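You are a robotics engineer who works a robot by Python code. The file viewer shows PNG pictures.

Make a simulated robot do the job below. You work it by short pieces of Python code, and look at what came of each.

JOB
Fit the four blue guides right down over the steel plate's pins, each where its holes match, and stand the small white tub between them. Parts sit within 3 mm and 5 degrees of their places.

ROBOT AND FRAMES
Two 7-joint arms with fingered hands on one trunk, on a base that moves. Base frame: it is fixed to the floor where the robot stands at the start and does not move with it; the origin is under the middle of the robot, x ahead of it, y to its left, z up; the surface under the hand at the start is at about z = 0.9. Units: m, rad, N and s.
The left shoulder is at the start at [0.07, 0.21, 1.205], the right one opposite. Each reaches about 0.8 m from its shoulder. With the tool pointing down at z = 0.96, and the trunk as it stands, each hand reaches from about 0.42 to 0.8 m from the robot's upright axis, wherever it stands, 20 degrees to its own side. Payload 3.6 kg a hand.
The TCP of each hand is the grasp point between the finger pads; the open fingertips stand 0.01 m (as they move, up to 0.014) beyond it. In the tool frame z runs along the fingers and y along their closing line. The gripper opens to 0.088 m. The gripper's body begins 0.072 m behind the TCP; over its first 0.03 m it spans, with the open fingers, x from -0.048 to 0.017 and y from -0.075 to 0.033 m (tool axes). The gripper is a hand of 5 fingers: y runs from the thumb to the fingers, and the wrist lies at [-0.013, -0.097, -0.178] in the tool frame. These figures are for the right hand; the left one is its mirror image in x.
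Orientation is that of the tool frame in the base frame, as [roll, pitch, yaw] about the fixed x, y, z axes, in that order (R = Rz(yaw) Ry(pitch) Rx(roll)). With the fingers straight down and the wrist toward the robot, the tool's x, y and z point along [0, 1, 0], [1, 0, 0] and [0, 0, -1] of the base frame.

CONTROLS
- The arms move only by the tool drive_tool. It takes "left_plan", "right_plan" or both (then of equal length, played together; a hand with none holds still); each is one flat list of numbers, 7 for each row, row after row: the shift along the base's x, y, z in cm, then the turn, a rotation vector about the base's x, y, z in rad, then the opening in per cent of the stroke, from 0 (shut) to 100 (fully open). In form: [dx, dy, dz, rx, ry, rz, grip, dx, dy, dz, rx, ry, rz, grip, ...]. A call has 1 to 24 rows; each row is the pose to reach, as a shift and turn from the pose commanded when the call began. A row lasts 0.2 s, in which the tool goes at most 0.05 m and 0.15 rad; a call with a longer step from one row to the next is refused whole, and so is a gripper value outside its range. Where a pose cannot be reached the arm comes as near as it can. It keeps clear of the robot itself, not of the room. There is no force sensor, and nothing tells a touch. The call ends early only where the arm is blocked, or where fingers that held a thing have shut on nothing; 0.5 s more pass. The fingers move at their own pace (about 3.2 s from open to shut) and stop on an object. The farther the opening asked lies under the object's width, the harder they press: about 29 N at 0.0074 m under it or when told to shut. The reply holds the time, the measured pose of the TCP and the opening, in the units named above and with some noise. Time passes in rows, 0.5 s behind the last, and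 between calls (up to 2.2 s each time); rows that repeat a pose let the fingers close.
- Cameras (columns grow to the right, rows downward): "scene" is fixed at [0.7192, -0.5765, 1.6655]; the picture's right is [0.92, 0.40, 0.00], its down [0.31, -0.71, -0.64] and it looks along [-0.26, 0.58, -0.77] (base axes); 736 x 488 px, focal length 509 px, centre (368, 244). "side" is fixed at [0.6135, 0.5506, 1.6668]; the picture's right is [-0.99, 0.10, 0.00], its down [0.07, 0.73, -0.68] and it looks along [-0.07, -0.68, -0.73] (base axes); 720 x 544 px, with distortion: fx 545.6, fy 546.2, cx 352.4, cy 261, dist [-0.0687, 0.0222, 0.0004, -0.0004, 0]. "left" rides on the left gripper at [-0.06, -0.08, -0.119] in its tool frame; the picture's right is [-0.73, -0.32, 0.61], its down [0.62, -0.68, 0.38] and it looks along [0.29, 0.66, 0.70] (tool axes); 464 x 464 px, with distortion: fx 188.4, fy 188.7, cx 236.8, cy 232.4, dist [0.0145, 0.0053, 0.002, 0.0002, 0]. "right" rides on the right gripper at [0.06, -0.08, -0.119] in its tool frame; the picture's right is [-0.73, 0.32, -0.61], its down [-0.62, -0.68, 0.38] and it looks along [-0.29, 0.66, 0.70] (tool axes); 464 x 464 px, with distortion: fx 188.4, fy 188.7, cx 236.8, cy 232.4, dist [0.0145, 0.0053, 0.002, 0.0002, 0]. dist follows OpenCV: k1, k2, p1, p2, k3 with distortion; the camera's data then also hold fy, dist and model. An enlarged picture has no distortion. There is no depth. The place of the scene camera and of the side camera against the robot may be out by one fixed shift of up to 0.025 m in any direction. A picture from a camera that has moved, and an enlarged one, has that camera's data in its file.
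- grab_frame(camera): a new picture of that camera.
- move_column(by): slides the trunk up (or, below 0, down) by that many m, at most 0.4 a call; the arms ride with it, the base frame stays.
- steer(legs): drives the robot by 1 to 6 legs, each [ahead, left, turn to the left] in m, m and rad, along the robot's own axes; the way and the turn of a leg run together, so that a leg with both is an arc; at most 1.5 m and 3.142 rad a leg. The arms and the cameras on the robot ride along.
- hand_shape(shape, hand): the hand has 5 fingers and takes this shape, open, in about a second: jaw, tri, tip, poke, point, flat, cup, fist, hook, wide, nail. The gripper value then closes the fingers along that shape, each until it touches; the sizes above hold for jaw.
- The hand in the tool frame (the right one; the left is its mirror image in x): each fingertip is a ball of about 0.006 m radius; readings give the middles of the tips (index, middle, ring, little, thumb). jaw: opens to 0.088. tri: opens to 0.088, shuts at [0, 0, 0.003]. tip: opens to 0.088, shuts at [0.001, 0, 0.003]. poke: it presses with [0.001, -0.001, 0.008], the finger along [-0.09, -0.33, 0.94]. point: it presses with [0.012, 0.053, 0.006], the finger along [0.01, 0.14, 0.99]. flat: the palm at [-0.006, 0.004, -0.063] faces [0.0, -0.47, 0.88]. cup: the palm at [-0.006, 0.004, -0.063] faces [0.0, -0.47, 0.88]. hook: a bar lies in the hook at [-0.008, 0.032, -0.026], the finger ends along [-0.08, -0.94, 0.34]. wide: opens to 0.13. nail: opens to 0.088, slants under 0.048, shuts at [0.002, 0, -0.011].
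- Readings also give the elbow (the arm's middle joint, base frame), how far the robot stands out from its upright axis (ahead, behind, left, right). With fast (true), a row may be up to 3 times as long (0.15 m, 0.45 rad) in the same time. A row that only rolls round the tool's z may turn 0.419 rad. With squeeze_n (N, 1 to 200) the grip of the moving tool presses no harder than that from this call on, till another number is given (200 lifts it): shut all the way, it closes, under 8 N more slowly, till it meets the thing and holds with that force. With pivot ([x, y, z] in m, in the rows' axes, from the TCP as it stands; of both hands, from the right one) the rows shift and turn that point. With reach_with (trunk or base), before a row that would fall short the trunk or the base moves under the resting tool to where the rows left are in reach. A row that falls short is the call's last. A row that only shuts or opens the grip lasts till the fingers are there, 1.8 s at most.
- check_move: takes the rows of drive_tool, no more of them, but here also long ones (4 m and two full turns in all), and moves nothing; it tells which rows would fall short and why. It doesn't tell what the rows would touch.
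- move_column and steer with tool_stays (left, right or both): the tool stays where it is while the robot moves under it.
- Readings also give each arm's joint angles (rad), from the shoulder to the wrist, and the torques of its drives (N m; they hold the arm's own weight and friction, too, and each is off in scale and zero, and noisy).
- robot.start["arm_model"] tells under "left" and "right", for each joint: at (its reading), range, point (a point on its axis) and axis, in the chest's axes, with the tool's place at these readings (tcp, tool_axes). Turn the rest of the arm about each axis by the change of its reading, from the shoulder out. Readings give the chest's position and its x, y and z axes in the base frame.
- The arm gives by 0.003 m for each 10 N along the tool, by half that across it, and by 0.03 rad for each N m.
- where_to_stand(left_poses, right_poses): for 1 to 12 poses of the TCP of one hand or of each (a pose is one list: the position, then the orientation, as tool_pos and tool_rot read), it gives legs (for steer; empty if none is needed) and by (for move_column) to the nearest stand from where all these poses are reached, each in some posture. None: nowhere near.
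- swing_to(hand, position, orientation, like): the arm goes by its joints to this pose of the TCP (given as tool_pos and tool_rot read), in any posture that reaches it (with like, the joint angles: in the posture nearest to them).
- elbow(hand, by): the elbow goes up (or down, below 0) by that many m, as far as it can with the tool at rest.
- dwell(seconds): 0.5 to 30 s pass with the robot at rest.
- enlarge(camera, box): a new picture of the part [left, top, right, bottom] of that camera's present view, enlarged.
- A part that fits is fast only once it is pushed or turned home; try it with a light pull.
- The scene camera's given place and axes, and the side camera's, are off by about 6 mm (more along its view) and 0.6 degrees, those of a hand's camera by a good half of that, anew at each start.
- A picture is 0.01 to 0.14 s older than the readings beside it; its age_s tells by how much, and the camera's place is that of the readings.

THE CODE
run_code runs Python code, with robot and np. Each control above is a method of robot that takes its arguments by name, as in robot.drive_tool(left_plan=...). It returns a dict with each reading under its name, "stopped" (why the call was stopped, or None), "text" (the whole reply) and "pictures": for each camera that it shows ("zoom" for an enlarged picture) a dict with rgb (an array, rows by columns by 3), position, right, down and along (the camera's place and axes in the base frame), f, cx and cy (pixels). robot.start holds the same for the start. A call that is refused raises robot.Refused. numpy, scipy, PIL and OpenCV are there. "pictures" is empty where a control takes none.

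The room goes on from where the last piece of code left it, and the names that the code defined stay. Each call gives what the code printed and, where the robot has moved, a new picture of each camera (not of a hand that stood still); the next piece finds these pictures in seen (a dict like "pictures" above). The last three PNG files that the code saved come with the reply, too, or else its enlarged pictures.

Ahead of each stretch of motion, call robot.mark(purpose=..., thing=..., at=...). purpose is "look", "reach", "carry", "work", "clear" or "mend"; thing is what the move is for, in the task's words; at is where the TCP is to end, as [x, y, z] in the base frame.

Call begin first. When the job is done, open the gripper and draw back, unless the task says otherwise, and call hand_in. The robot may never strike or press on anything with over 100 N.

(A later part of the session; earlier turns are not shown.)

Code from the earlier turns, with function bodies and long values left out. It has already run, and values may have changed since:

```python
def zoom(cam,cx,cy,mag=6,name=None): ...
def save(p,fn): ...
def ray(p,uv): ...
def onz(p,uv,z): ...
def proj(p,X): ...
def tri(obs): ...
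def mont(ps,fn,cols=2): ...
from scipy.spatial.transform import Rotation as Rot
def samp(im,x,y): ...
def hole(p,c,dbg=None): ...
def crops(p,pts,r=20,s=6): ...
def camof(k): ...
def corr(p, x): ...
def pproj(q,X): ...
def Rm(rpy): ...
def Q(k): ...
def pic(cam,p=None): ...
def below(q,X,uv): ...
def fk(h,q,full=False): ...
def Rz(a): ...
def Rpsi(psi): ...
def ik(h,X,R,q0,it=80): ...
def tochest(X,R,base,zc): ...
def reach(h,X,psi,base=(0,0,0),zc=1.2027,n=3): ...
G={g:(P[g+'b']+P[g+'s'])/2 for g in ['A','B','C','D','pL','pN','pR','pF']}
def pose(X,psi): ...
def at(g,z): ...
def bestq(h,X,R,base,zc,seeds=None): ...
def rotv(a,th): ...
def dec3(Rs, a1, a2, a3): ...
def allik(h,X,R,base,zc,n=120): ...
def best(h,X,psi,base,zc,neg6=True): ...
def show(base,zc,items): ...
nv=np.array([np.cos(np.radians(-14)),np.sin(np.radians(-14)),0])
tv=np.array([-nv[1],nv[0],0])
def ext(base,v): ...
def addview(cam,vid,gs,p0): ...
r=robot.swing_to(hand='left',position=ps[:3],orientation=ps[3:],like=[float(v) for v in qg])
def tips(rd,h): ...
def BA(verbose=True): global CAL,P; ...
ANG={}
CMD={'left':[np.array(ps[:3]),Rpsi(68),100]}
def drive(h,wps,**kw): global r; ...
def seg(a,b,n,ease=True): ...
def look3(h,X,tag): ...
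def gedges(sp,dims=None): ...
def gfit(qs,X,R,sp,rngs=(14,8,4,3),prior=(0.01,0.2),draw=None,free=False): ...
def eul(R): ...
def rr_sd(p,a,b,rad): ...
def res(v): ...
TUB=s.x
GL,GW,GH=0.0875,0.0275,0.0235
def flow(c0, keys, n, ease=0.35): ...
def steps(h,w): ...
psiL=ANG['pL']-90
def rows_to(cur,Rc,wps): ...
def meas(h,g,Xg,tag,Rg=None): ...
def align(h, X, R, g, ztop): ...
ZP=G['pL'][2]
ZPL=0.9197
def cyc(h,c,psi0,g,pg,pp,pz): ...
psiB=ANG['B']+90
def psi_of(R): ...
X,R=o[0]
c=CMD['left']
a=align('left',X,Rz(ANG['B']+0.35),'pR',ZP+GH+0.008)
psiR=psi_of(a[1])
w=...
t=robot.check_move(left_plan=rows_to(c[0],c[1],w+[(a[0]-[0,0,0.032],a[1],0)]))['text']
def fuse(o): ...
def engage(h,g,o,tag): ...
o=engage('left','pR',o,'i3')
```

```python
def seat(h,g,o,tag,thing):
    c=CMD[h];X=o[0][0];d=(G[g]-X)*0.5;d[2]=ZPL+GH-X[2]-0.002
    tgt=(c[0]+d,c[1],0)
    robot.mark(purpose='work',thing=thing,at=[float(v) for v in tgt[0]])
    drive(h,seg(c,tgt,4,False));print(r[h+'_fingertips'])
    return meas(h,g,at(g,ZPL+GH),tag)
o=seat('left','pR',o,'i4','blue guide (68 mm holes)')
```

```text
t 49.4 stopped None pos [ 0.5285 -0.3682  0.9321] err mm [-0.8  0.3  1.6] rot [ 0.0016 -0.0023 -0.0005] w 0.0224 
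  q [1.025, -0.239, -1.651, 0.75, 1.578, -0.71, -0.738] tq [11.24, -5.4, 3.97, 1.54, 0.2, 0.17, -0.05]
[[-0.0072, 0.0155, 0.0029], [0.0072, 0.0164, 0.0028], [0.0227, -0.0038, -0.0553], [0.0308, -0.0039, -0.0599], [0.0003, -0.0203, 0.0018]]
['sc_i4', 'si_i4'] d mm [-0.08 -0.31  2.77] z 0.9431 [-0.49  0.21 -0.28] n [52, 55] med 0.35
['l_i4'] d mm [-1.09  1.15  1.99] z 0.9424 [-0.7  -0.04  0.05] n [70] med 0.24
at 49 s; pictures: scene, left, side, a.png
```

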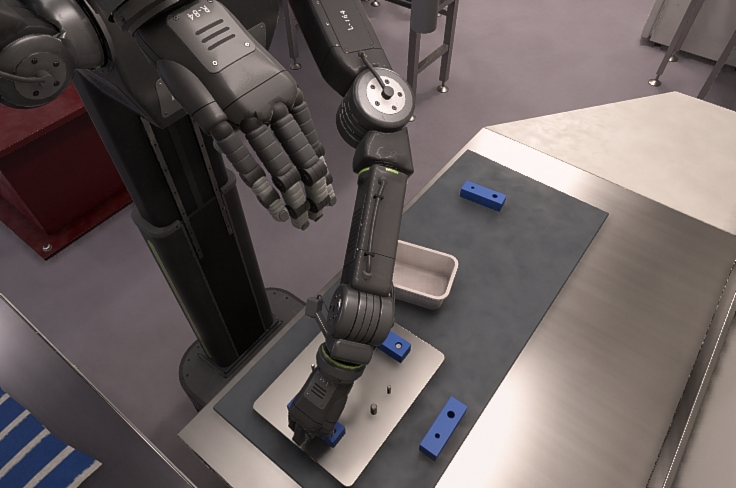

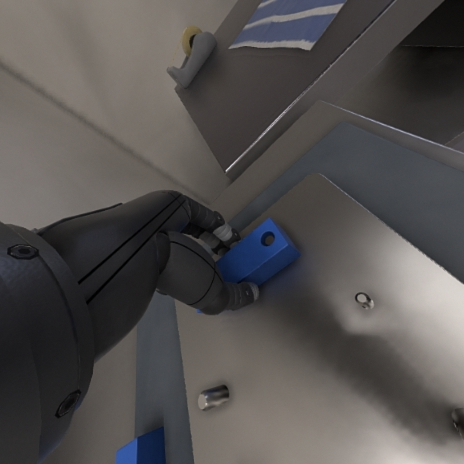

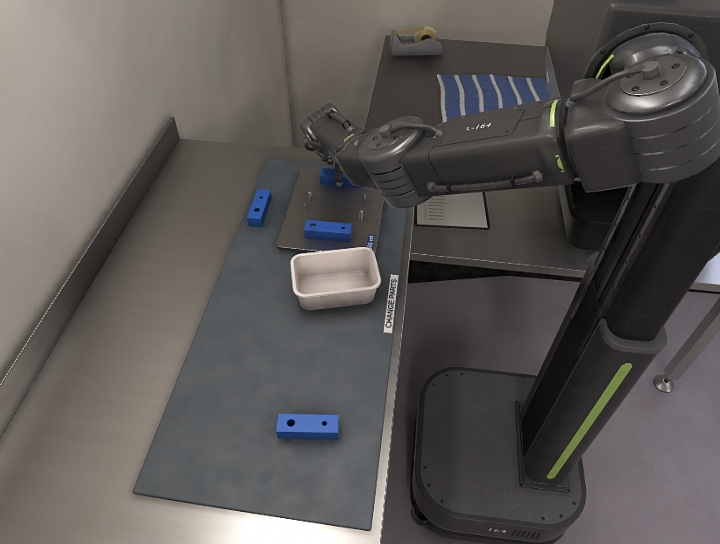

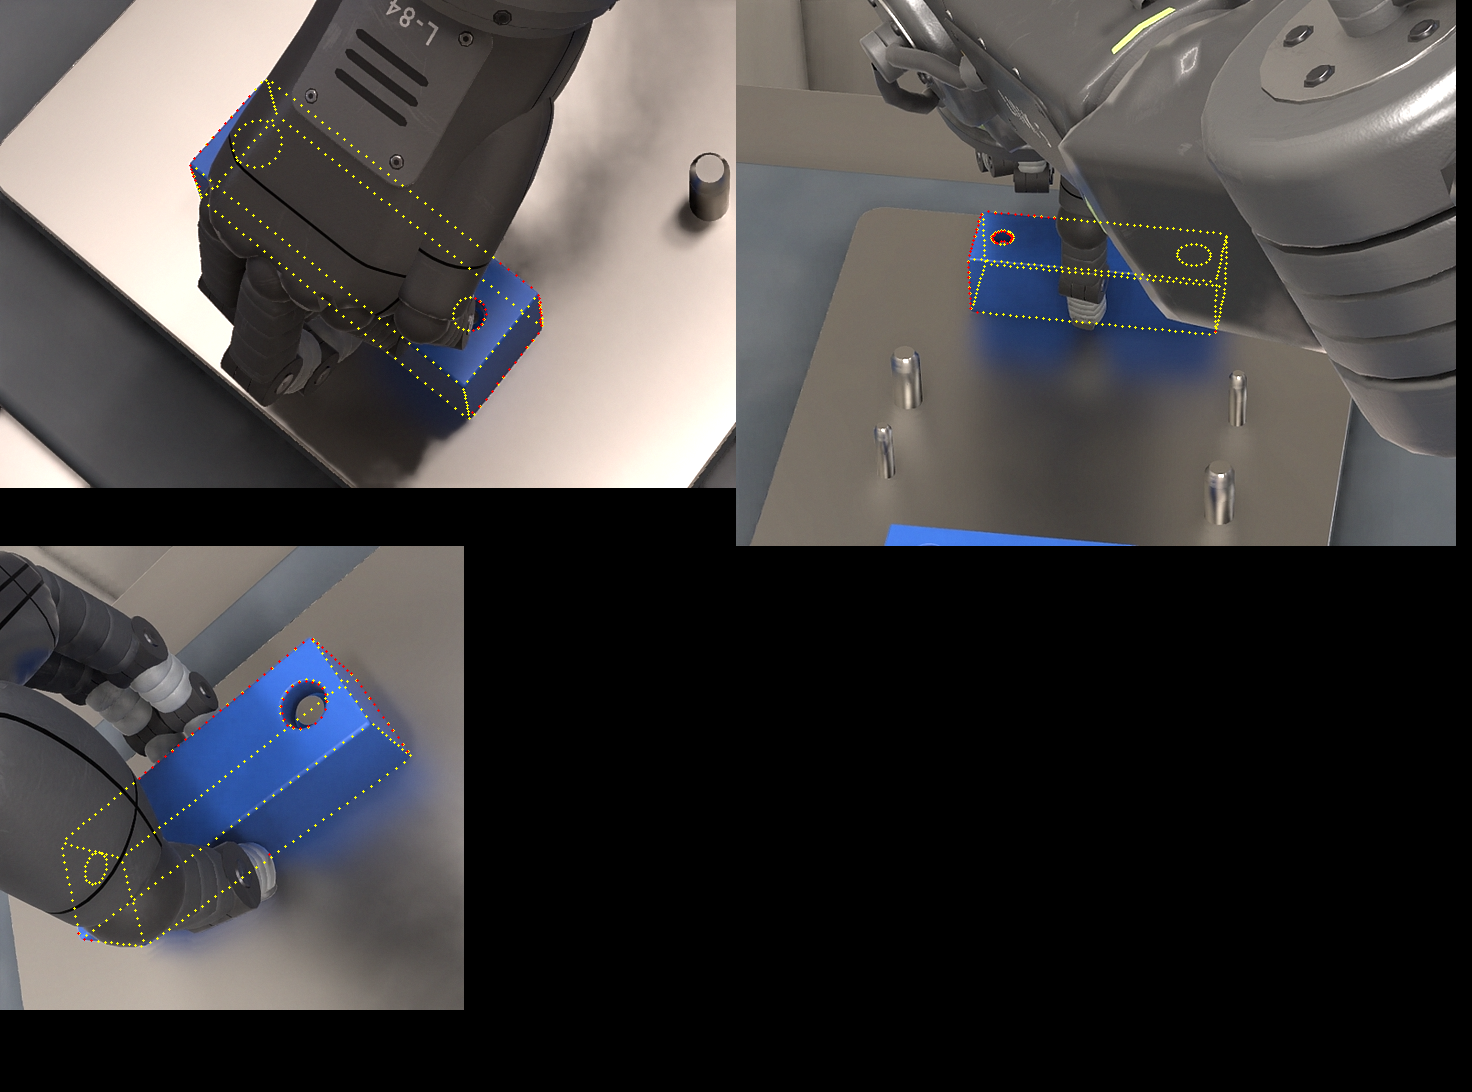

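```python
c=CMD['left']
cyc('left',c,psiR,'C',ANG['C']-90,'pN',ANG['pN']-90)
G['T']=np.array([TUB[0],TUB[1],0.95])
def best2(h,X,psi,base,zc):
    o=allik(h,X,Rpsi(psi),base,zc,240)
    if o is None: return -1,None,None
    qs,m,el,d=o
    m=np.where((qs[:,5]<0)&(qs[:,4]>0),m,-9);m=np.minimum(m,qs[:,3]-0.4)
    i=np.argmax(m);return m[i],qs[i],el[i]
for hd in (15,25,35,45):
  for y in (-0.05,0):
    x=(0.42-ext((0,y,hd),nv))/nv[0];base=(x,y,hd);print(np.round(base,3),round(ext(base,-tv),2))
    for g,z,p in [('A',0.9215,-12.6),('pF',0.93,166),('pF',0.97,166),('C',0.92,83),('pN',0.93,166),('T',0.945,93),('pC',0.955,166),('pC',0.955,-14)]:
        m,q,el=best2('right',at(g,z),p,base,1.374);print('    ',g,p,'%.2f'%m,None if q is None else q.round(2))
```

```text
C every row is in reach
[ 0.098 -0.05  15.   ] 0.33
     A -12.6 0.67 [ 1.13  1.04 -1.88  1.51  0.45 -0.75  1.7 ]
     pF 166 0.11 [ 1.42  0.71 -2.45  0.98  2.5  -1.31 -2.76]
     pF 166 0.08 [ 1.55  0.78 -2.46  1.13  2.44 -1.33 -2.69]
     C 83 0.20 [ 1.24 -0.13 -2.27  0.6   2.62 -0.43 -1.  ]
     pN 166 0.30 [ 1.39  1.   -2.25  1.6   2.08 -1.12 -2.35]
     T 93 0.85 [ 1.06  0.87 -1.7   1.66  1.68 -0.57 -0.81]
     pC 166 0.20 [ 1.52  0.92 -2.36  1.41  2.25 -1.21 -2.51]
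     pC -14 0.32 [ 1.3   1.27 -2.23  2.15  0.15 -1.1   2.07]
[ 0.11  0.   15.  ] 0.28
     A -12.6 0.75 [ 1.02  1.16 -1.76  1.52  0.44 -0.67  1.62]
     pF 166 0.10 [ 1.42  0.81 -2.47  1.    2.46 -1.31 -2.84]
     pF 166 0.07 [ 1.56  0.88 -2.48  1.14  2.39 -1.34 -2.76]
     C 83 0.59 [ 1.02  0.19 -1.57  0.99  1.48 -0.6  -0.52]
     pN 166 0.27 [ 1.39  1.13 -2.27  1.61  2.04 -1.14 -2.44]
     T 93 0.78 [ 1.09  1.01 -1.78  1.73  1.79 -0.52 -0.96]
     pC 166 0.17 [ 1.54  1.03 -2.4   1.42  2.21 -1.23 -2.59]
     pC -14 0.37 [ 1.21  1.45 -2.15  2.14  0.08 -0.97  1.99]
[ 0.093 -0.05  25.   ] 0.34
     A -12.6 0.70 [ 1.03  1.28 -1.84  1.6   0.38 -0.72  1.82]
     pF 166 0.16 [ 1.41  1.   -2.39  1.13  2.39 -1.26 -2.73]
     pF 166 0.11 [ 1.56  1.08 -2.42  1.26  2.33 -1.31 -2.65]
     C 83 0.56 [ 1.23  0.23 -1.99  0.96  1.92 -0.37 -0.51]
     pN 166 0.33 [ 1.33  1.26 -2.22  1.69  2.03 -1.08 -2.35]
     T 93 0.74 [ 1.09  1.1  -1.81  1.77  1.71 -0.43 -0.8 ]
     pC 166 0.21 [ 1.5   1.21 -2.33  1.51  2.16 -1.2  -2.48]
     pC -14 0.31 [ 1.21  1.51 -2.22  2.2   0.05 -1.07  2.14]
[ 0.106  0.    25.   ] 0.29
     A -12.6 0.80 [ 0.83  1.38 -1.66  1.59  0.34 -0.62  1.78]
     pF 166 0.14 [ 1.4   1.1  -2.4   1.12  2.36 -1.27 -2.82]
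     pF 166 0.09 [ 1.58  1.18 -2.47  1.25  2.29 -1.33 -2.74]
     C 83 0.82 [ 1.1   0.45 -1.74  1.22  1.46 -0.45 -0.28]
     pN 166 0.30 [ 1.31  1.38 -2.22  1.68  2.   -1.11 -2.46]
     T 93 0.68 [ 1.09  1.24 -1.86  1.83  1.85 -0.4  -1.  ]
     pC 166 0.18 [ 1.53  1.31 -2.38  1.51  2.13 -1.23 -2.58]
     pC -14 0.34 [-0.81  0.59  0.4   2.18  0.2  -1.02  0.9 ]
[ 0.095 -0.05  35.   ] 0.34
     A -12.6 0.75 [ 0.83  1.49 -1.77  1.67  0.26 -0.66  2.03]
     pF 166 0.19 [ 1.35  1.29 -2.32  1.24  2.32 -1.22 -2.73]
     pF 166 0.12 [ 1.59  1.39 -2.42  1.37  2.23 -1.3  -2.64]
     C 83 0.82 [ 1.11  0.55 -1.75  1.22  1.42 -0.41 -0.15]
     pN 166 0.38 [ 1.1   1.51 -2.05  1.76  2.01 -1.03 -2.39]
     T 93 0.63 [ 1.08  1.33 -1.89  1.88  1.75 -0.3  -0.82]
     pC 166 0.21 [ 1.33  1.5  -2.16  1.6   2.08 -1.2  -2.49]
     pC -14 0.28 [-0.87  0.42  0.48  2.24  0.13 -1.06  0.93]
[ 0.107  0.    35.   ] 0.29
     A -12.6 0.57 [-0.58  0.75  0.43  1.65  0.42 -0.84  0.79]
     pF 166 0.17 [ 1.29  1.37 -2.29  1.21  2.3  -1.24 -2.83]
     pF 166 0.08 [ 1.59  1.49 -2.43  1.34  2.18 -1.34 -2.73]
     C 83 0.95 [ 1.    0.72 -1.61  1.42  1.23 -0.46 -0.07]
     pN 166 0.43 [-0.51  1.63 -0.56  1.73  2.1  -0.97 -2.57]
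     T 93 0.60 [ 1.08  1.46 -1.95  1.92  2.   -0.28 -1.15]
     pC 166 0.31 [-0.79  1.69 -0.22  1.57  2.24 -1.1  -2.69]
     pC -14 0.32 [-0.82  0.18  0.72  2.19  0.31 -1.    0.51]
[ 0.102 -0.05  45.   ] 0.34
     A -12.6 0.60 [ 0.73  1.65 -1.88  1.73  0.04 -0.61  2.4 ]
     pF 166 0.23 [ 0.29  1.54 -1.29  1.33  2.28 -1.18 -2.76]
     pF 166 0.24 [-0.04  1.67 -0.97  1.45  2.35 -1.18 -2.75]
     C 83 0.97 [ 0.95  0.83 -1.56  1.43  1.14 -0.44  0.07]
     pN 166 0.48 [ 0.91  1.69 -2.03  1.81  2.12 -0.87 -2.53]
     T 93 0.54 [ 0.88  1.55 -1.82  1.97  1.91 -0.15 -0.98]
     pC 166 0.37 [ 0.7   1.7  -1.72  1.66  2.22 -1.05 -2.62]
     pC -14 0.26 [-0.88  0.04  0.76  2.25  0.24 -0.99  0.6 ]
[ 0.114  0.    45.   ] 0.29
     A -12.6 0.52 [-0.62  0.42  0.83  1.68  0.46 -0.9   0.42]
     pF 166 0.10 [-1.06  1.38  0.19  1.28  2.09 -1.31 -2.8 ]
     pF 166 0.17 [ 0.96  1.71 -1.94  1.4   2.27 -1.24 -2.83]
     C 83 0.91 [ 0.96  0.97 -1.64  1.6   1.01 -0.38  0.21]
     pN 166 0.32 [ 1.02  1.77 -2.22  1.76  2.15 -0.88 -2.68]
     T 93 0.37 [-0.77  0.69  0.45  1.98  1.38 -1.04 -1.1 ]
     pC 166 0.29 [ 1.19  1.8  -2.2   1.62  2.14 -1.12 -2.71]
     pC -14 0.32 [-0.83 -0.08  0.97  2.18  0.45 -0.95  0.28]
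at 49 s; pictures: scene, side
```

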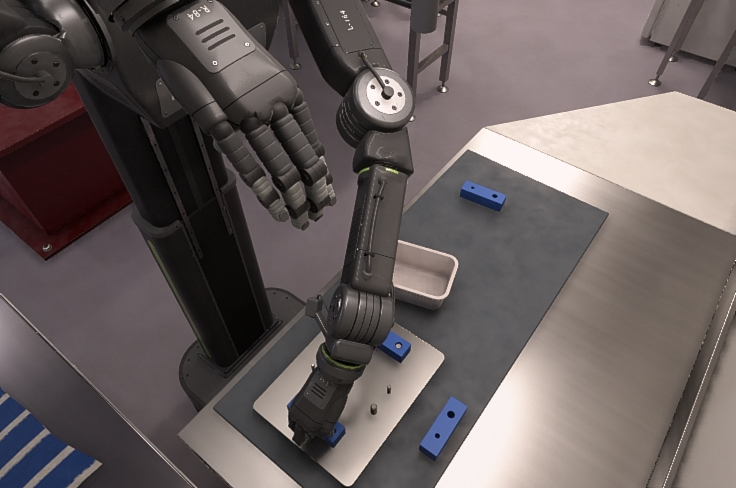

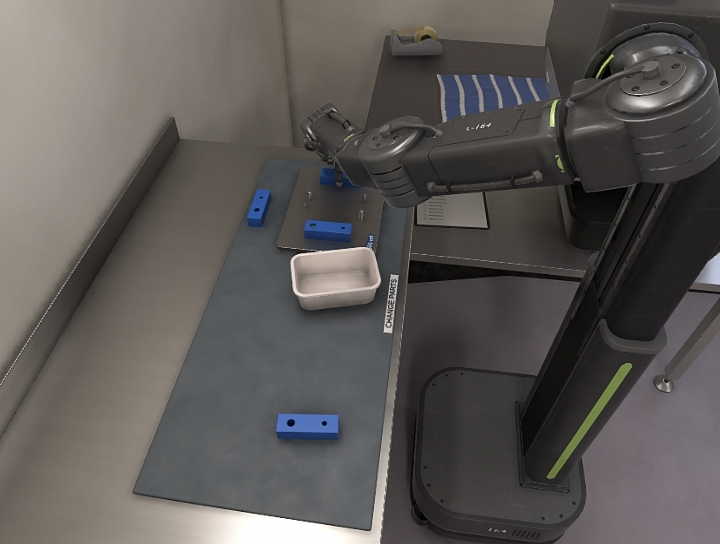

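```python
c=CMD['left']
robot.mark(purpose='clear',thing='blue guide (68 mm holes)',at=[float(v) for v in at('pR',0.99)])
drive('left',[(c[0],c[1],48)])
psiC=ANG['C']-90
XC=at('C',0.9215)+Rpsi(psiC)[:,1]*0.001
robot.mark(purpose='reach',thing='blue guide (48 mm holes)',at=[float(v) for v in XC])
w=flow((c[0],psiR,48),[(2,c[0]+[0,0,0.034],psiR,50),(4,c[0]+[0.007,0.04,0.064],psiR,52),(10,[0.578,-0.1,1.008],psiR+4,54),(17,XC+[-0.003,-0.02,0.06],psiC,55),(19,XC+[0,0,0.03],psiC,53),(22,XC,psiC,50)],23)
steps('left',w)
if drive('left',w):
    c=CMD['left'];psiN=ANG['pN']-90;XN=at('pN',0.9615)
    def pathC(c,XN,psiN): return flow((c[0],psiC,0),[(2,c[0]+[0,0,0.025],psiC,0),(5,c[0]+[-0.015,-0.055,0.07],psiC+10,0),(10,[0.56,-0.05,1.01],psiC+40,0),(16,XN+[0.012,0.04,0.035],psiN-7,0),(18,XN+[0,0.004,0.016],psiN,0),(20,XN,psiN,0)],20)
    w=pathC(c,XN,psiN)
    t=robot.check_move(left_plan=rows_to(c[0],c[1],w+[(XN-[0,0,0.032],Rpsi(psiN),0)]))['text'];print(t)
    if t.startswith('every'):
        drive('left',[(c[0],c[1],0)],squeeze_n=7);print(r['left_fingertips'])
        o=meas('left','C',G['C'],'j1')
```

```text
t 51.3 stopped None pos [ 0.5294 -0.3674  0.9319] err mm [0.1 1.1 1.4] rot [ 0.0037 -0.0018 -0.0005] w 0.0417 
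  q [1.023, -0.241, -1.651, 0.749, 1.578, -0.712, -0.74] tq [12.45, -5.12, 3.98, 2.07, 0.23, 0.36, 0.01]
steps mm [16, 15, 20, 28, 27, 33, 38, 40, 41, 39, 37, 41, 43, 43, 40, 35, 27, 18, 19, 15, 10, 9, 7]
steps rad [0.02, 0.0, 0.0, 0.0, 0.0, 0.01, 0.01, 0.01, 0.01, 0.01, 0.01, 0.01, 0.01, 0.01, 0.01, 0.01, 0.0, 0.0, 0.0, 0.0, 0.0, 0.0, 0.0]
z [0.947, 0.963, 0.98, 0.993, 0.998, 1.001, 1.004, 1.006, 1.007, 1.008, 1.008, 1.007, 1.004, 1.001, 0.997, 0.992, 0.986, 0.98, 0.965, 0.95, 0.939, 0.929, 0.921]
t 57.4 stopped None pos [0.6269 0.1835 0.9214] err mm [-0.3  0.8 -0.1] rot [ 0.0021  0.0038 -0.0047] w 0.045 
  q [0.826, 1.148, -1.456, 1.368, 2.182, -0.871, -1.7] tq [8.23, 6.21, 4.91, 1.1, 0.3, -0.01, 0.08]
every row is in reach
left fingertips at the last pose, as now bent (base frame): [[0.52, -0.286, 0.926], [0.523, -0.272, 0.926], [0.493, -0.25, 0.976], [0.495, -0.24, 0.982], [0.466, -0.265, 0.927]]
t 59.3 stopped None pos [0.6267 0.1835 0.9214] err mm [-0.5  0.8 -0.1] rot [ 0.0021  0.0038 -0.0047] w 0.0222 
  q [0.826, 1.15, -1.456, 1.37, 2.182, -0.871, -1.7] tq [9.03, 5.41, 5.22, 0.42, 0.38, -0.11, 0.0]
[[-0.0069, 0.0156, 0.005], [0.0066, 0.015, 0.0027], [0.0207, -0.0063, -0.0511], [0.0301, -0.0058, -0.0556], [-0.0006, -0.0208, 0.0018]]
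['sc_j1', 'si_j1'] d mm [0.03 2.23 0.59] z 0.9327 [-0.06 -0.32  1.39] n [89, 0] med 0.25
['l_j1'] d mm [ 0.11  3.05 -1.06] z 0.9310 [0.81 0.24 1.66] n [98] med 0.23
at 59 s; pictures: scene, left, side, a.png
```

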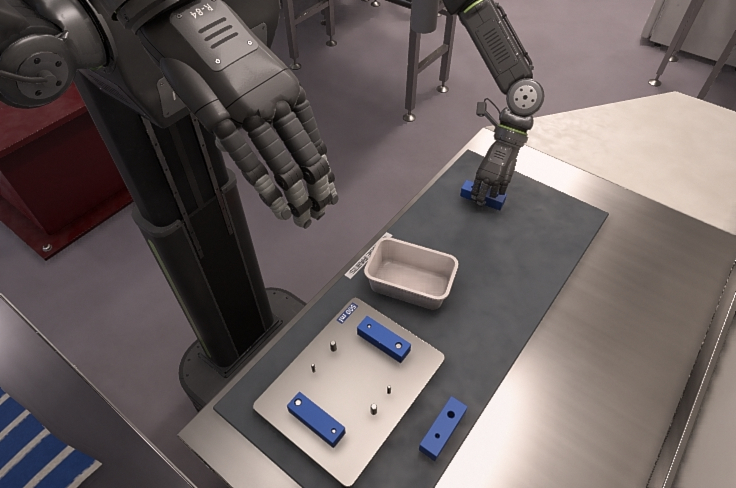

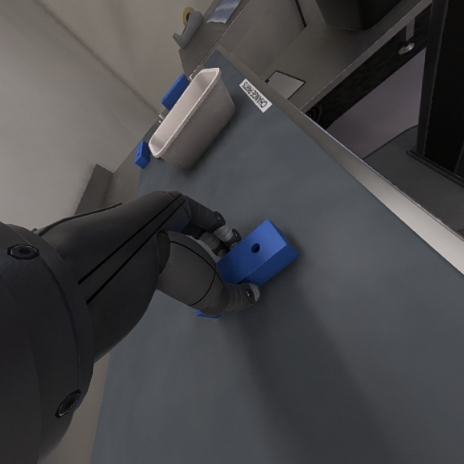

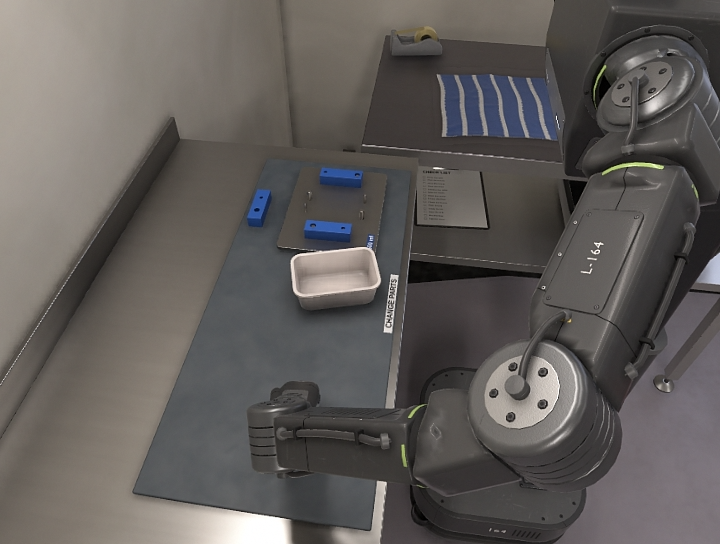

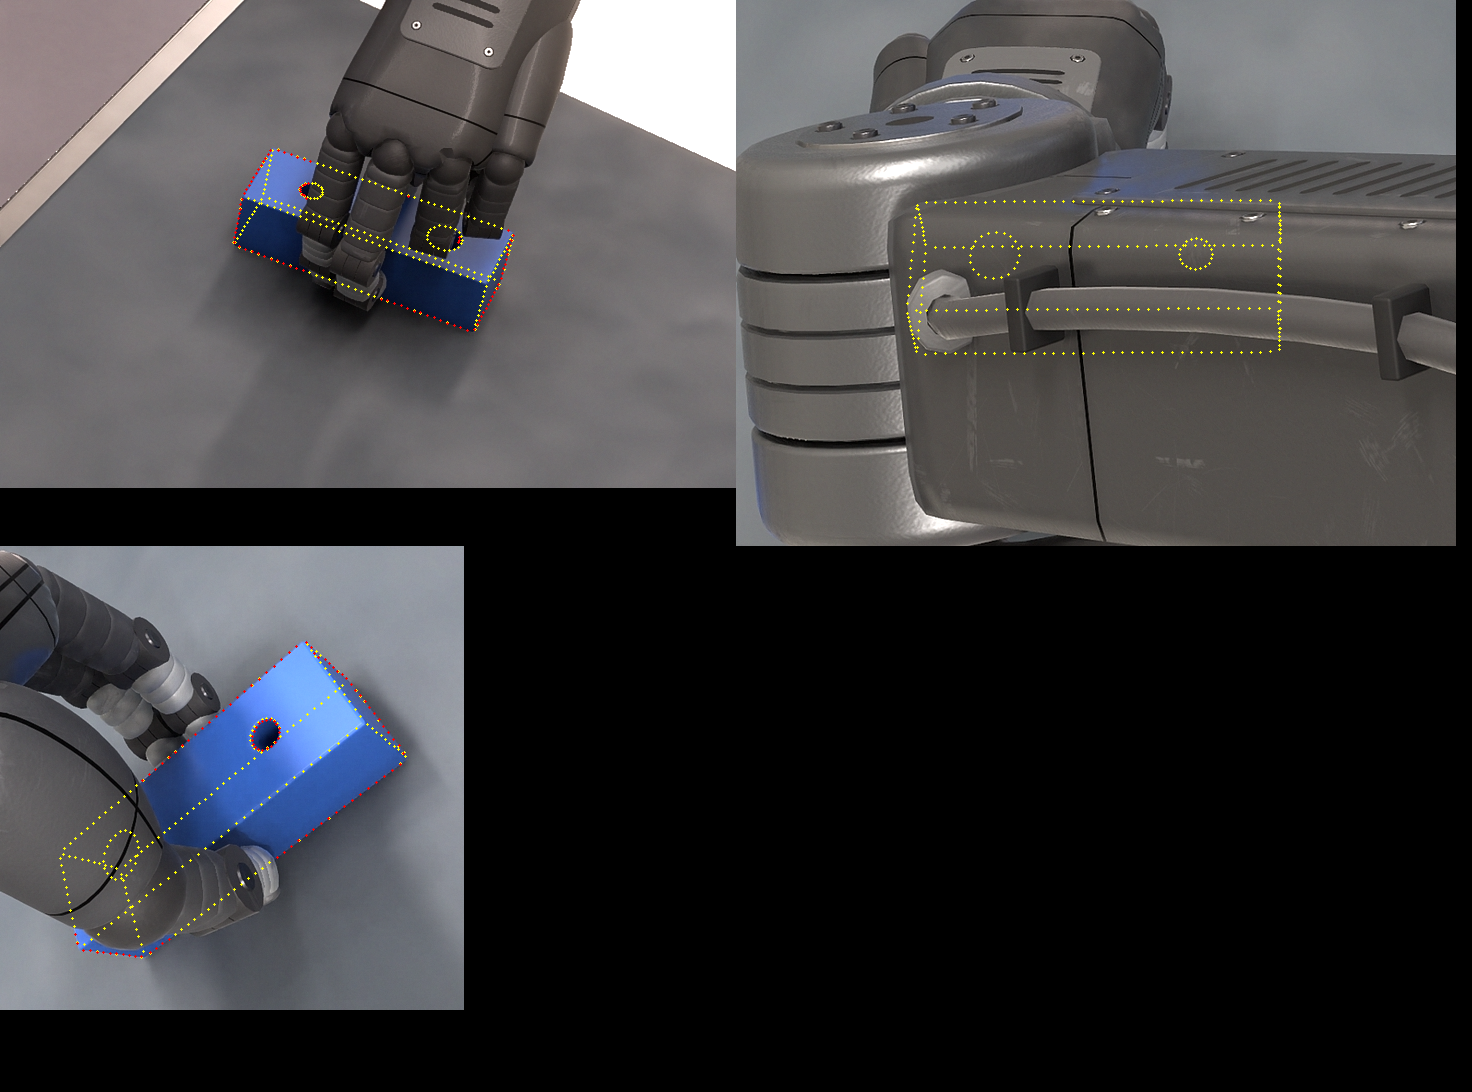

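```python
c=CMD['left'];X=G['C']+[0.0002,0.0028,0]-0.6*(np.array(r['left_tool_pos'])-c[0])
a=align('left',X,Rz(ANG['C']+1.6),'pN',ZP+GH+0.008);psiN=psi_of(a[1]);print(a[0],psiN)
w=pathC(c,a[0],psiN);steps('left',w)
robot.mark(purpose='carry',thing='blue guide (48 mm holes)',at=[float(v) for v in a[0]-[0,0,0.029]])
drive('left',w);print(r['left_fingertips'])
o=meas('left','pN',at('pN',ZP+GH+0.008),'j2')
```

```text
[ 0.497  -0.2733  0.9613] -15.716881162954484
steps mm [11, 13, 18, 27, 28, 30, 37, 40, 40, 37, 34, 34, 34, 32, 29, 25, 25, 17, 8, 7]
steps rad [0.0, 0.0, 0.03, 0.07, 0.08, 0.08, 0.1, 0.11, 0.11, 0.11, 0.1, 0.11, 0.11, 0.1, 0.09, 0.08, 0.08, 0.04, 0.0, 0.0]
z [0.933, 0.946, 0.963, 0.98, 0.991, 0.997, 1.003, 1.006, 1.009, 1.01, 1.01, 1.008, 1.006, 1.003, 1.0, 0.996, 0.988, 0.977, 0.969, 0.961]
t 64.8 stopped None pos [ 0.4974 -0.2724  0.9615] err mm [0.4 0.9 0.2] rot [ 0.0029  0.0029 -0.0015] w 0.022 
  q [1.213, -0.096, -2.012, 1.587, 0.548, -1.41, 1.981] tq [11.53, -2.87, 5.75, 1.88, -0.43, -0.24, 0.06]
[[-0.0069, 0.0156, 0.005], [0.0066, 0.015, 0.0027], [0.0208, -0.0039, -0.0563], [0.0308, -0.0052, -0.0587], [-0.0006, -0.0208, 0.0018]]
['sc_j2', 'si_j2'] d mm [ 1.8   0.41 32.05] z 0.9725 [ 0.22 -1.47  0.08] n [86, 37] med 0.26
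['l_j2'] d mm [ 1.45  2.61 31.57] z 0.9720 [ 0.84 -1.4   0.2 ] n [93] med 0.23
at 65 s; pictures: scene, left, side, a.png
```

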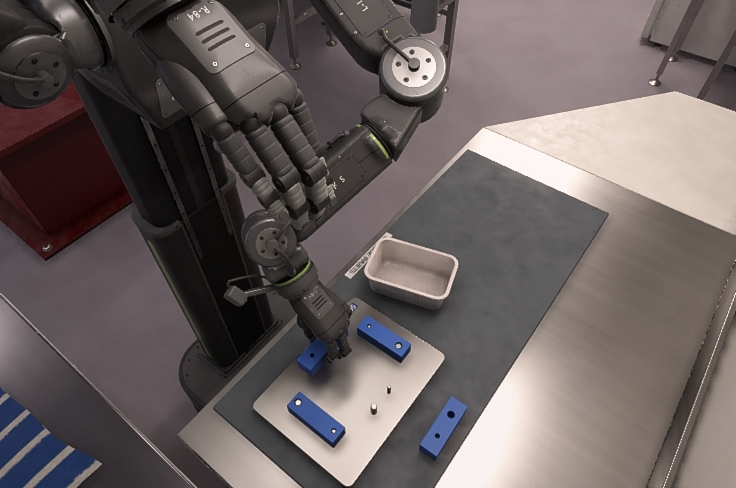

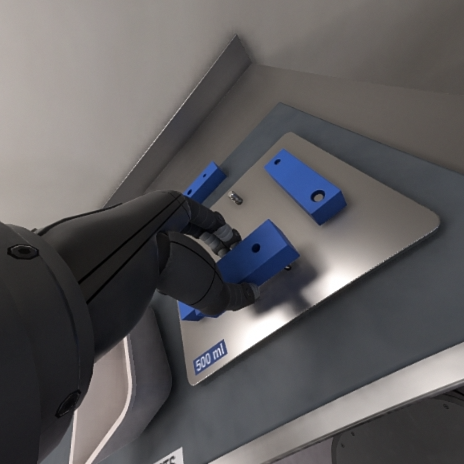

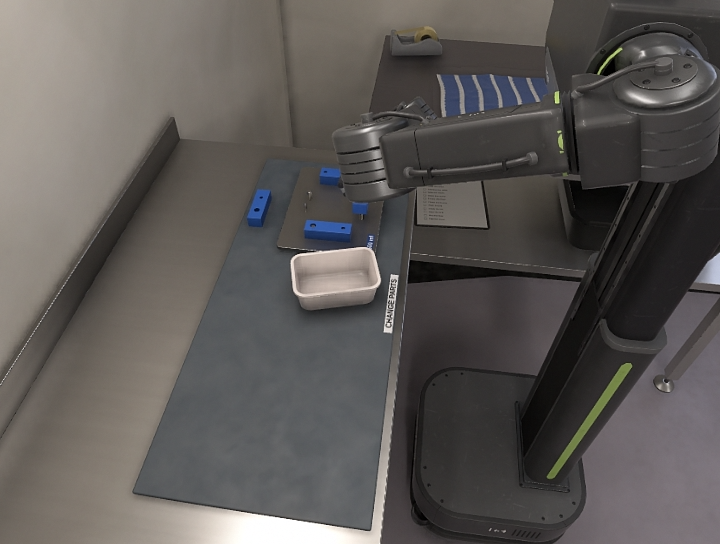

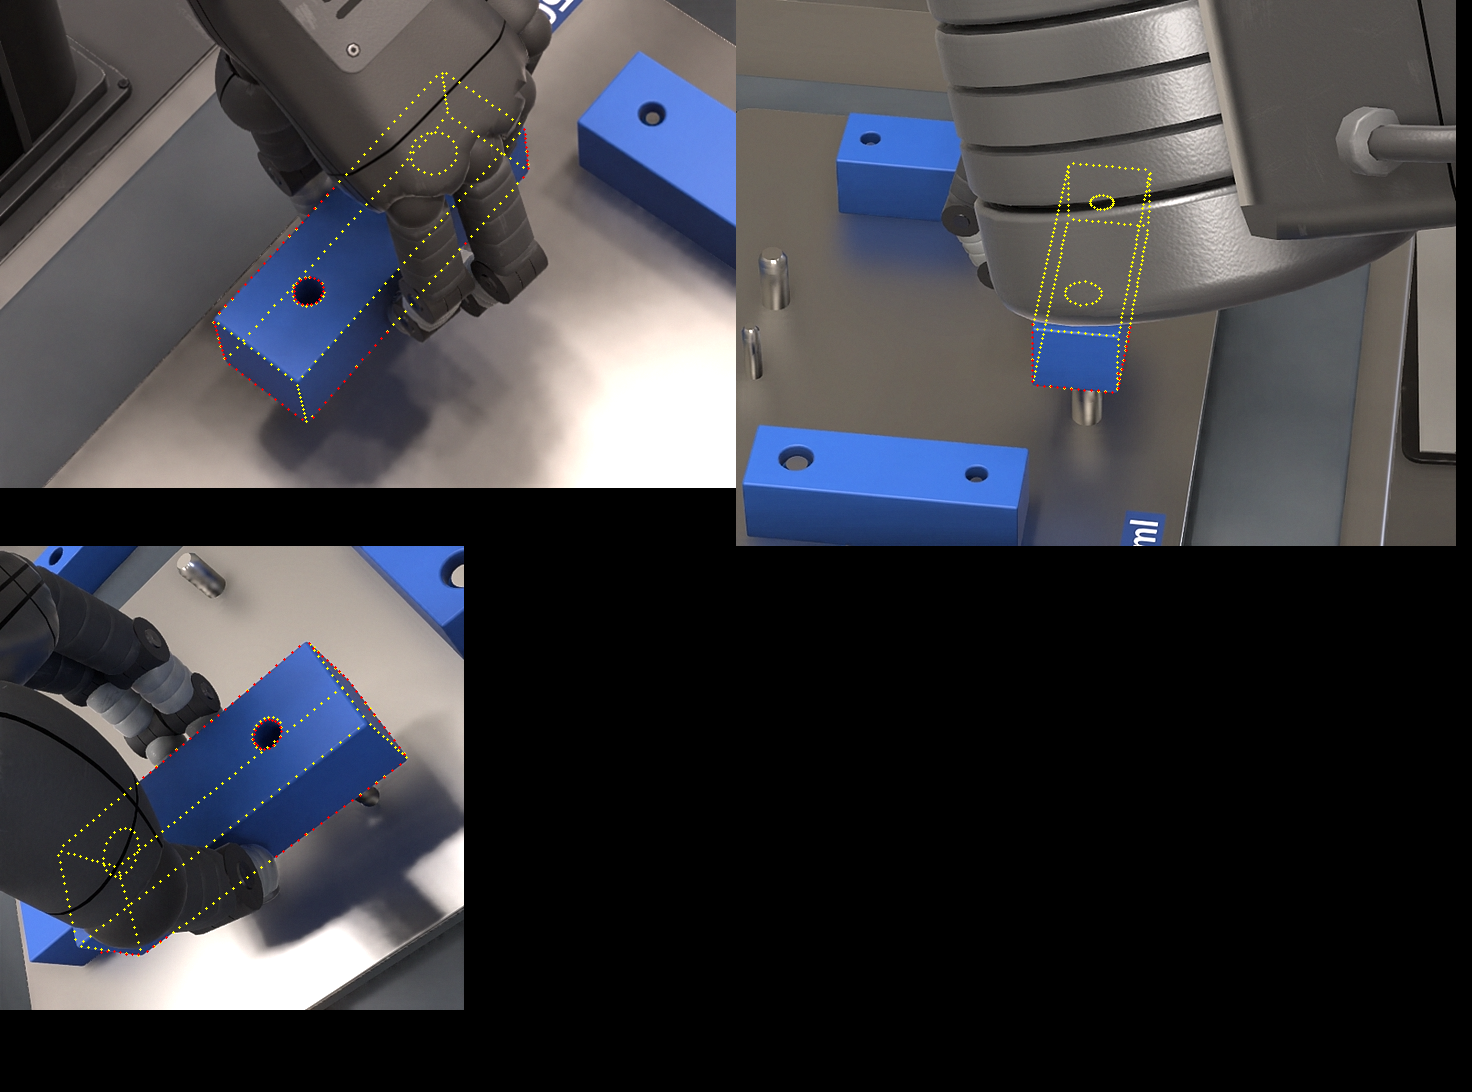

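```python
def fuse(o): return o[0][0],Rot.from_matrix([o[0][1],o[1][1]]).mean().as_matrix()
X,R=fuse(o);c=CMD['left']
t=robot.check_move(left_plan=rows_to(c[0],c[1],[align('left',X,R,'pN',ZP+GH+0.003),align('left',X,R,'pN',ZPL+GH-0.002)]))['text'];print(t)
if t.startswith('every'): o=engage('left','pN',o,'j3')
```

```text
every row is in reach
left fingertips at the last pose, as now bent (base frame): [[0.509, -0.285, 0.927], [0.512, -0.272, 0.927], [0.497, -0.251, 0.985], [0.499, -0.241, 0.988], [0.475, -0.268, 0.928]]
t 66.5 stopped None pos [ 0.4953 -0.2732  0.9461] err mm [-0.1  0.3  0.2] rot [0.0014 0.0022 0.0041] w 0.023 
  q [1.108, -0.061, -1.958, 1.566, 0.428, -1.415, 1.939] tq [10.56, -3.41, 5.59, 2.44, -0.5, -0.2, -0.01]
[[-0.007, 0.016, 0.0027], [0.0081, 0.0148, 0.0043], [0.0208, -0.0039, -0.0563], [0.0308, -0.0052, -0.0587], [-0.0006, -0.0208, 0.0018]]
['sc_j3', 'si_j3'] d mm [-0.14  1.26 16.99] z 0.9574 [-0.09  2.51  0.12] n [74, 15] med 0.23
['l_j3'] d mm [-0.54  0.7  16.63] z 0.9571 [0.5  2.14 0.21] n [77] med 0.25
at 66 s; pictures: scene, left, side, a.png
```

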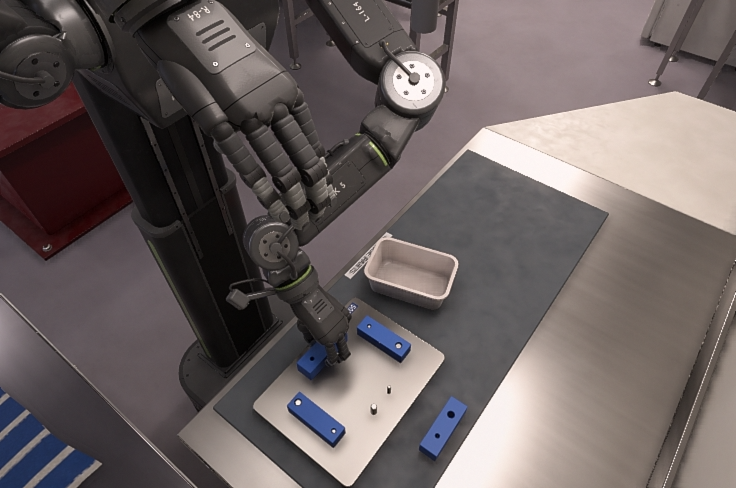

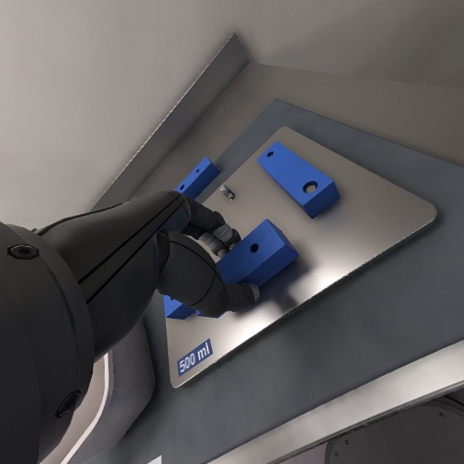

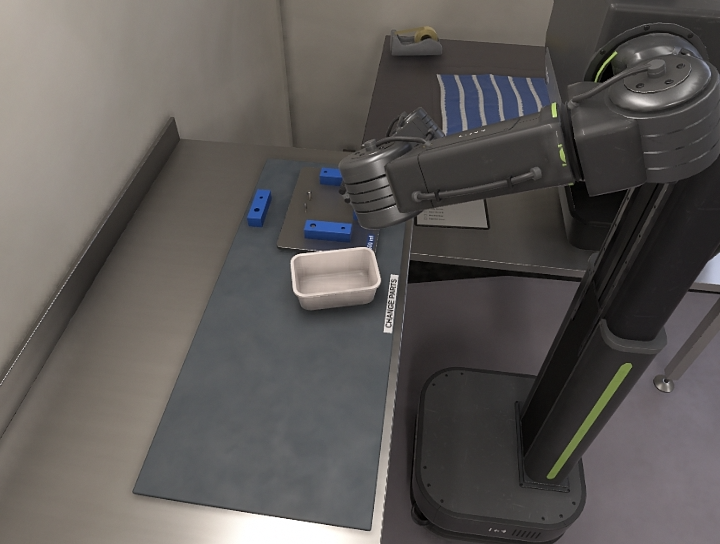

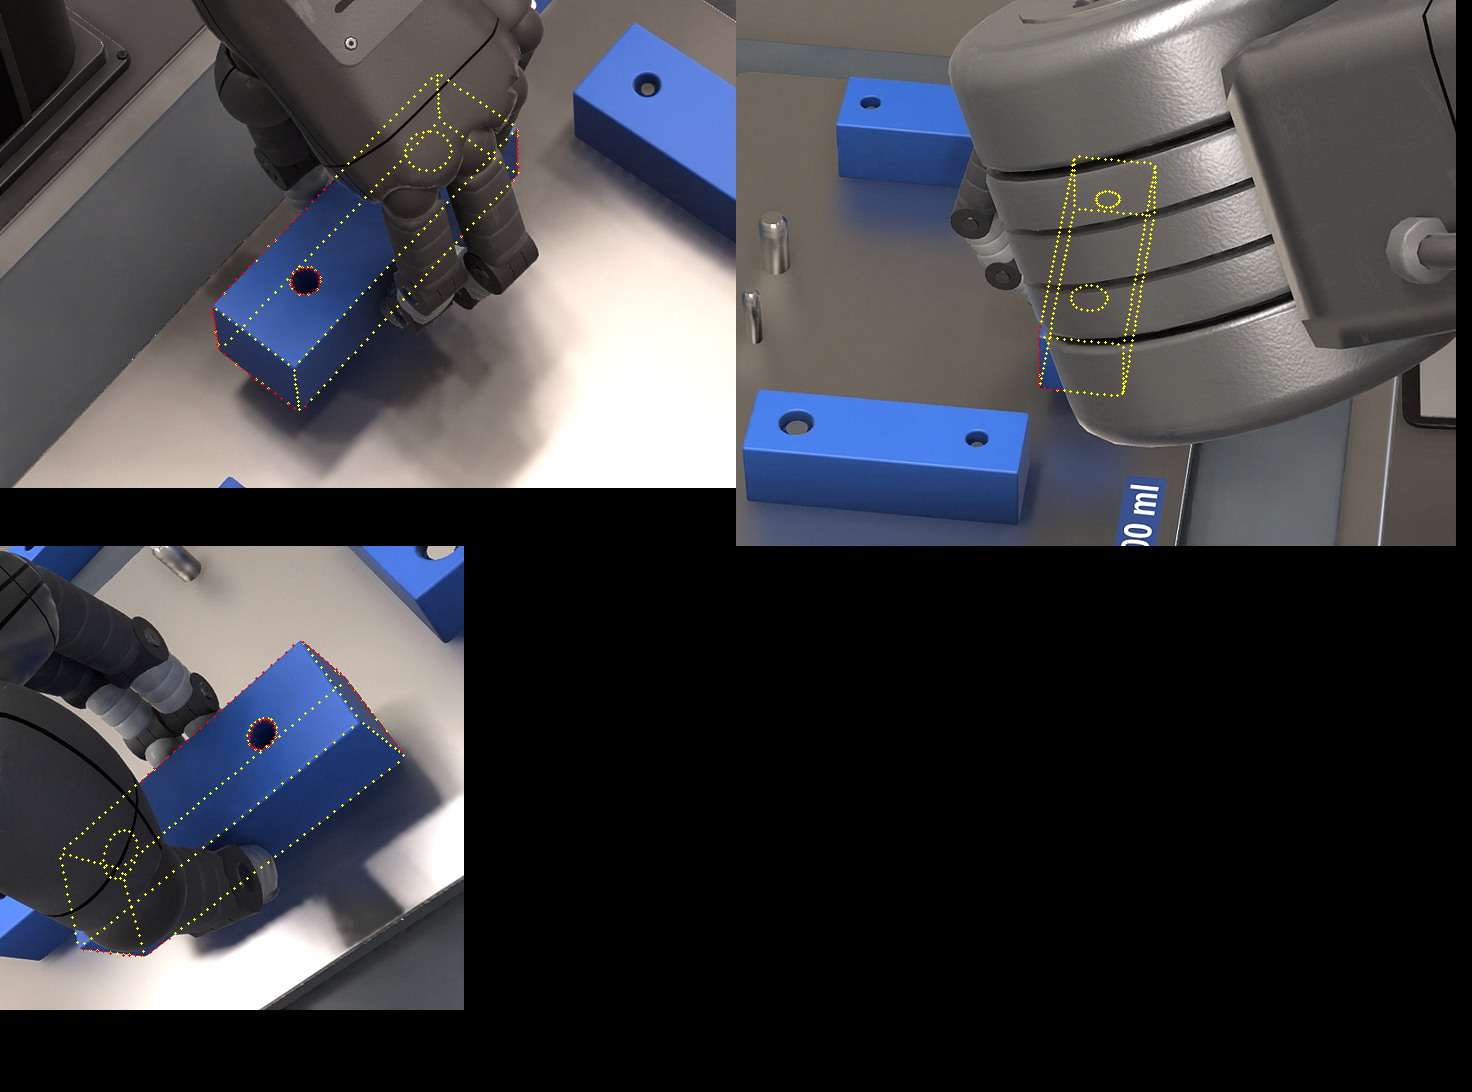

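```python
def seat2(h,g,o,tag,thing):
    X,R=fuse(o);c=CMD[h]
    a1=align(h,X,R,g,X[2]-0.003);a2=align(h,X,R,g,ZPL+GH-0.002)
    robot.mark(purpose='work',thing=thing,at=[float(v) for v in a2[0]])
    drive(h,[a1]+seg(a1,a2,3,False));print(r[h+'_fingertips'])
    return meas(h,g,at(g,ZPL+GH),tag)
o=seat2('left','pN',o,'j4','blue guide (48 mm holes)')
```

```text
t 67.7 stopped None pos [ 0.4962 -0.2739  0.9314] err mm [0.5 0.5 1.8] rot [ 0.002  -0.0009 -0.    ] w 0.0232 
  q [1.063, -0.089, -1.958, 1.489, 0.407, -1.417, 1.89] tq [8.16, -3.06, 3.58, 1.67, 0.16, 0.14, -0.06]
[[-0.007, 0.016, 0.0027], [0.0081, 0.0148, 0.0043], [0.0208, -0.0039, -0.0563], [0.0308, -0.0052, -0.0587], [-0.0006, -0.0208, 0.0018]]
['sc_j4', 'si_j4'] d mm [ 0.5  -0.44  3.12] z 0.9435 [-0.46  0.48  0.22] n [73, 33] med 0.22
['l_j4'] d mm [ 3.54  0.14 -0.88] z 0.9396 [-1.28 -2.04  1.75] n [73] med 0.31
at 68 s; pictures: scene, left, side, a.png
```

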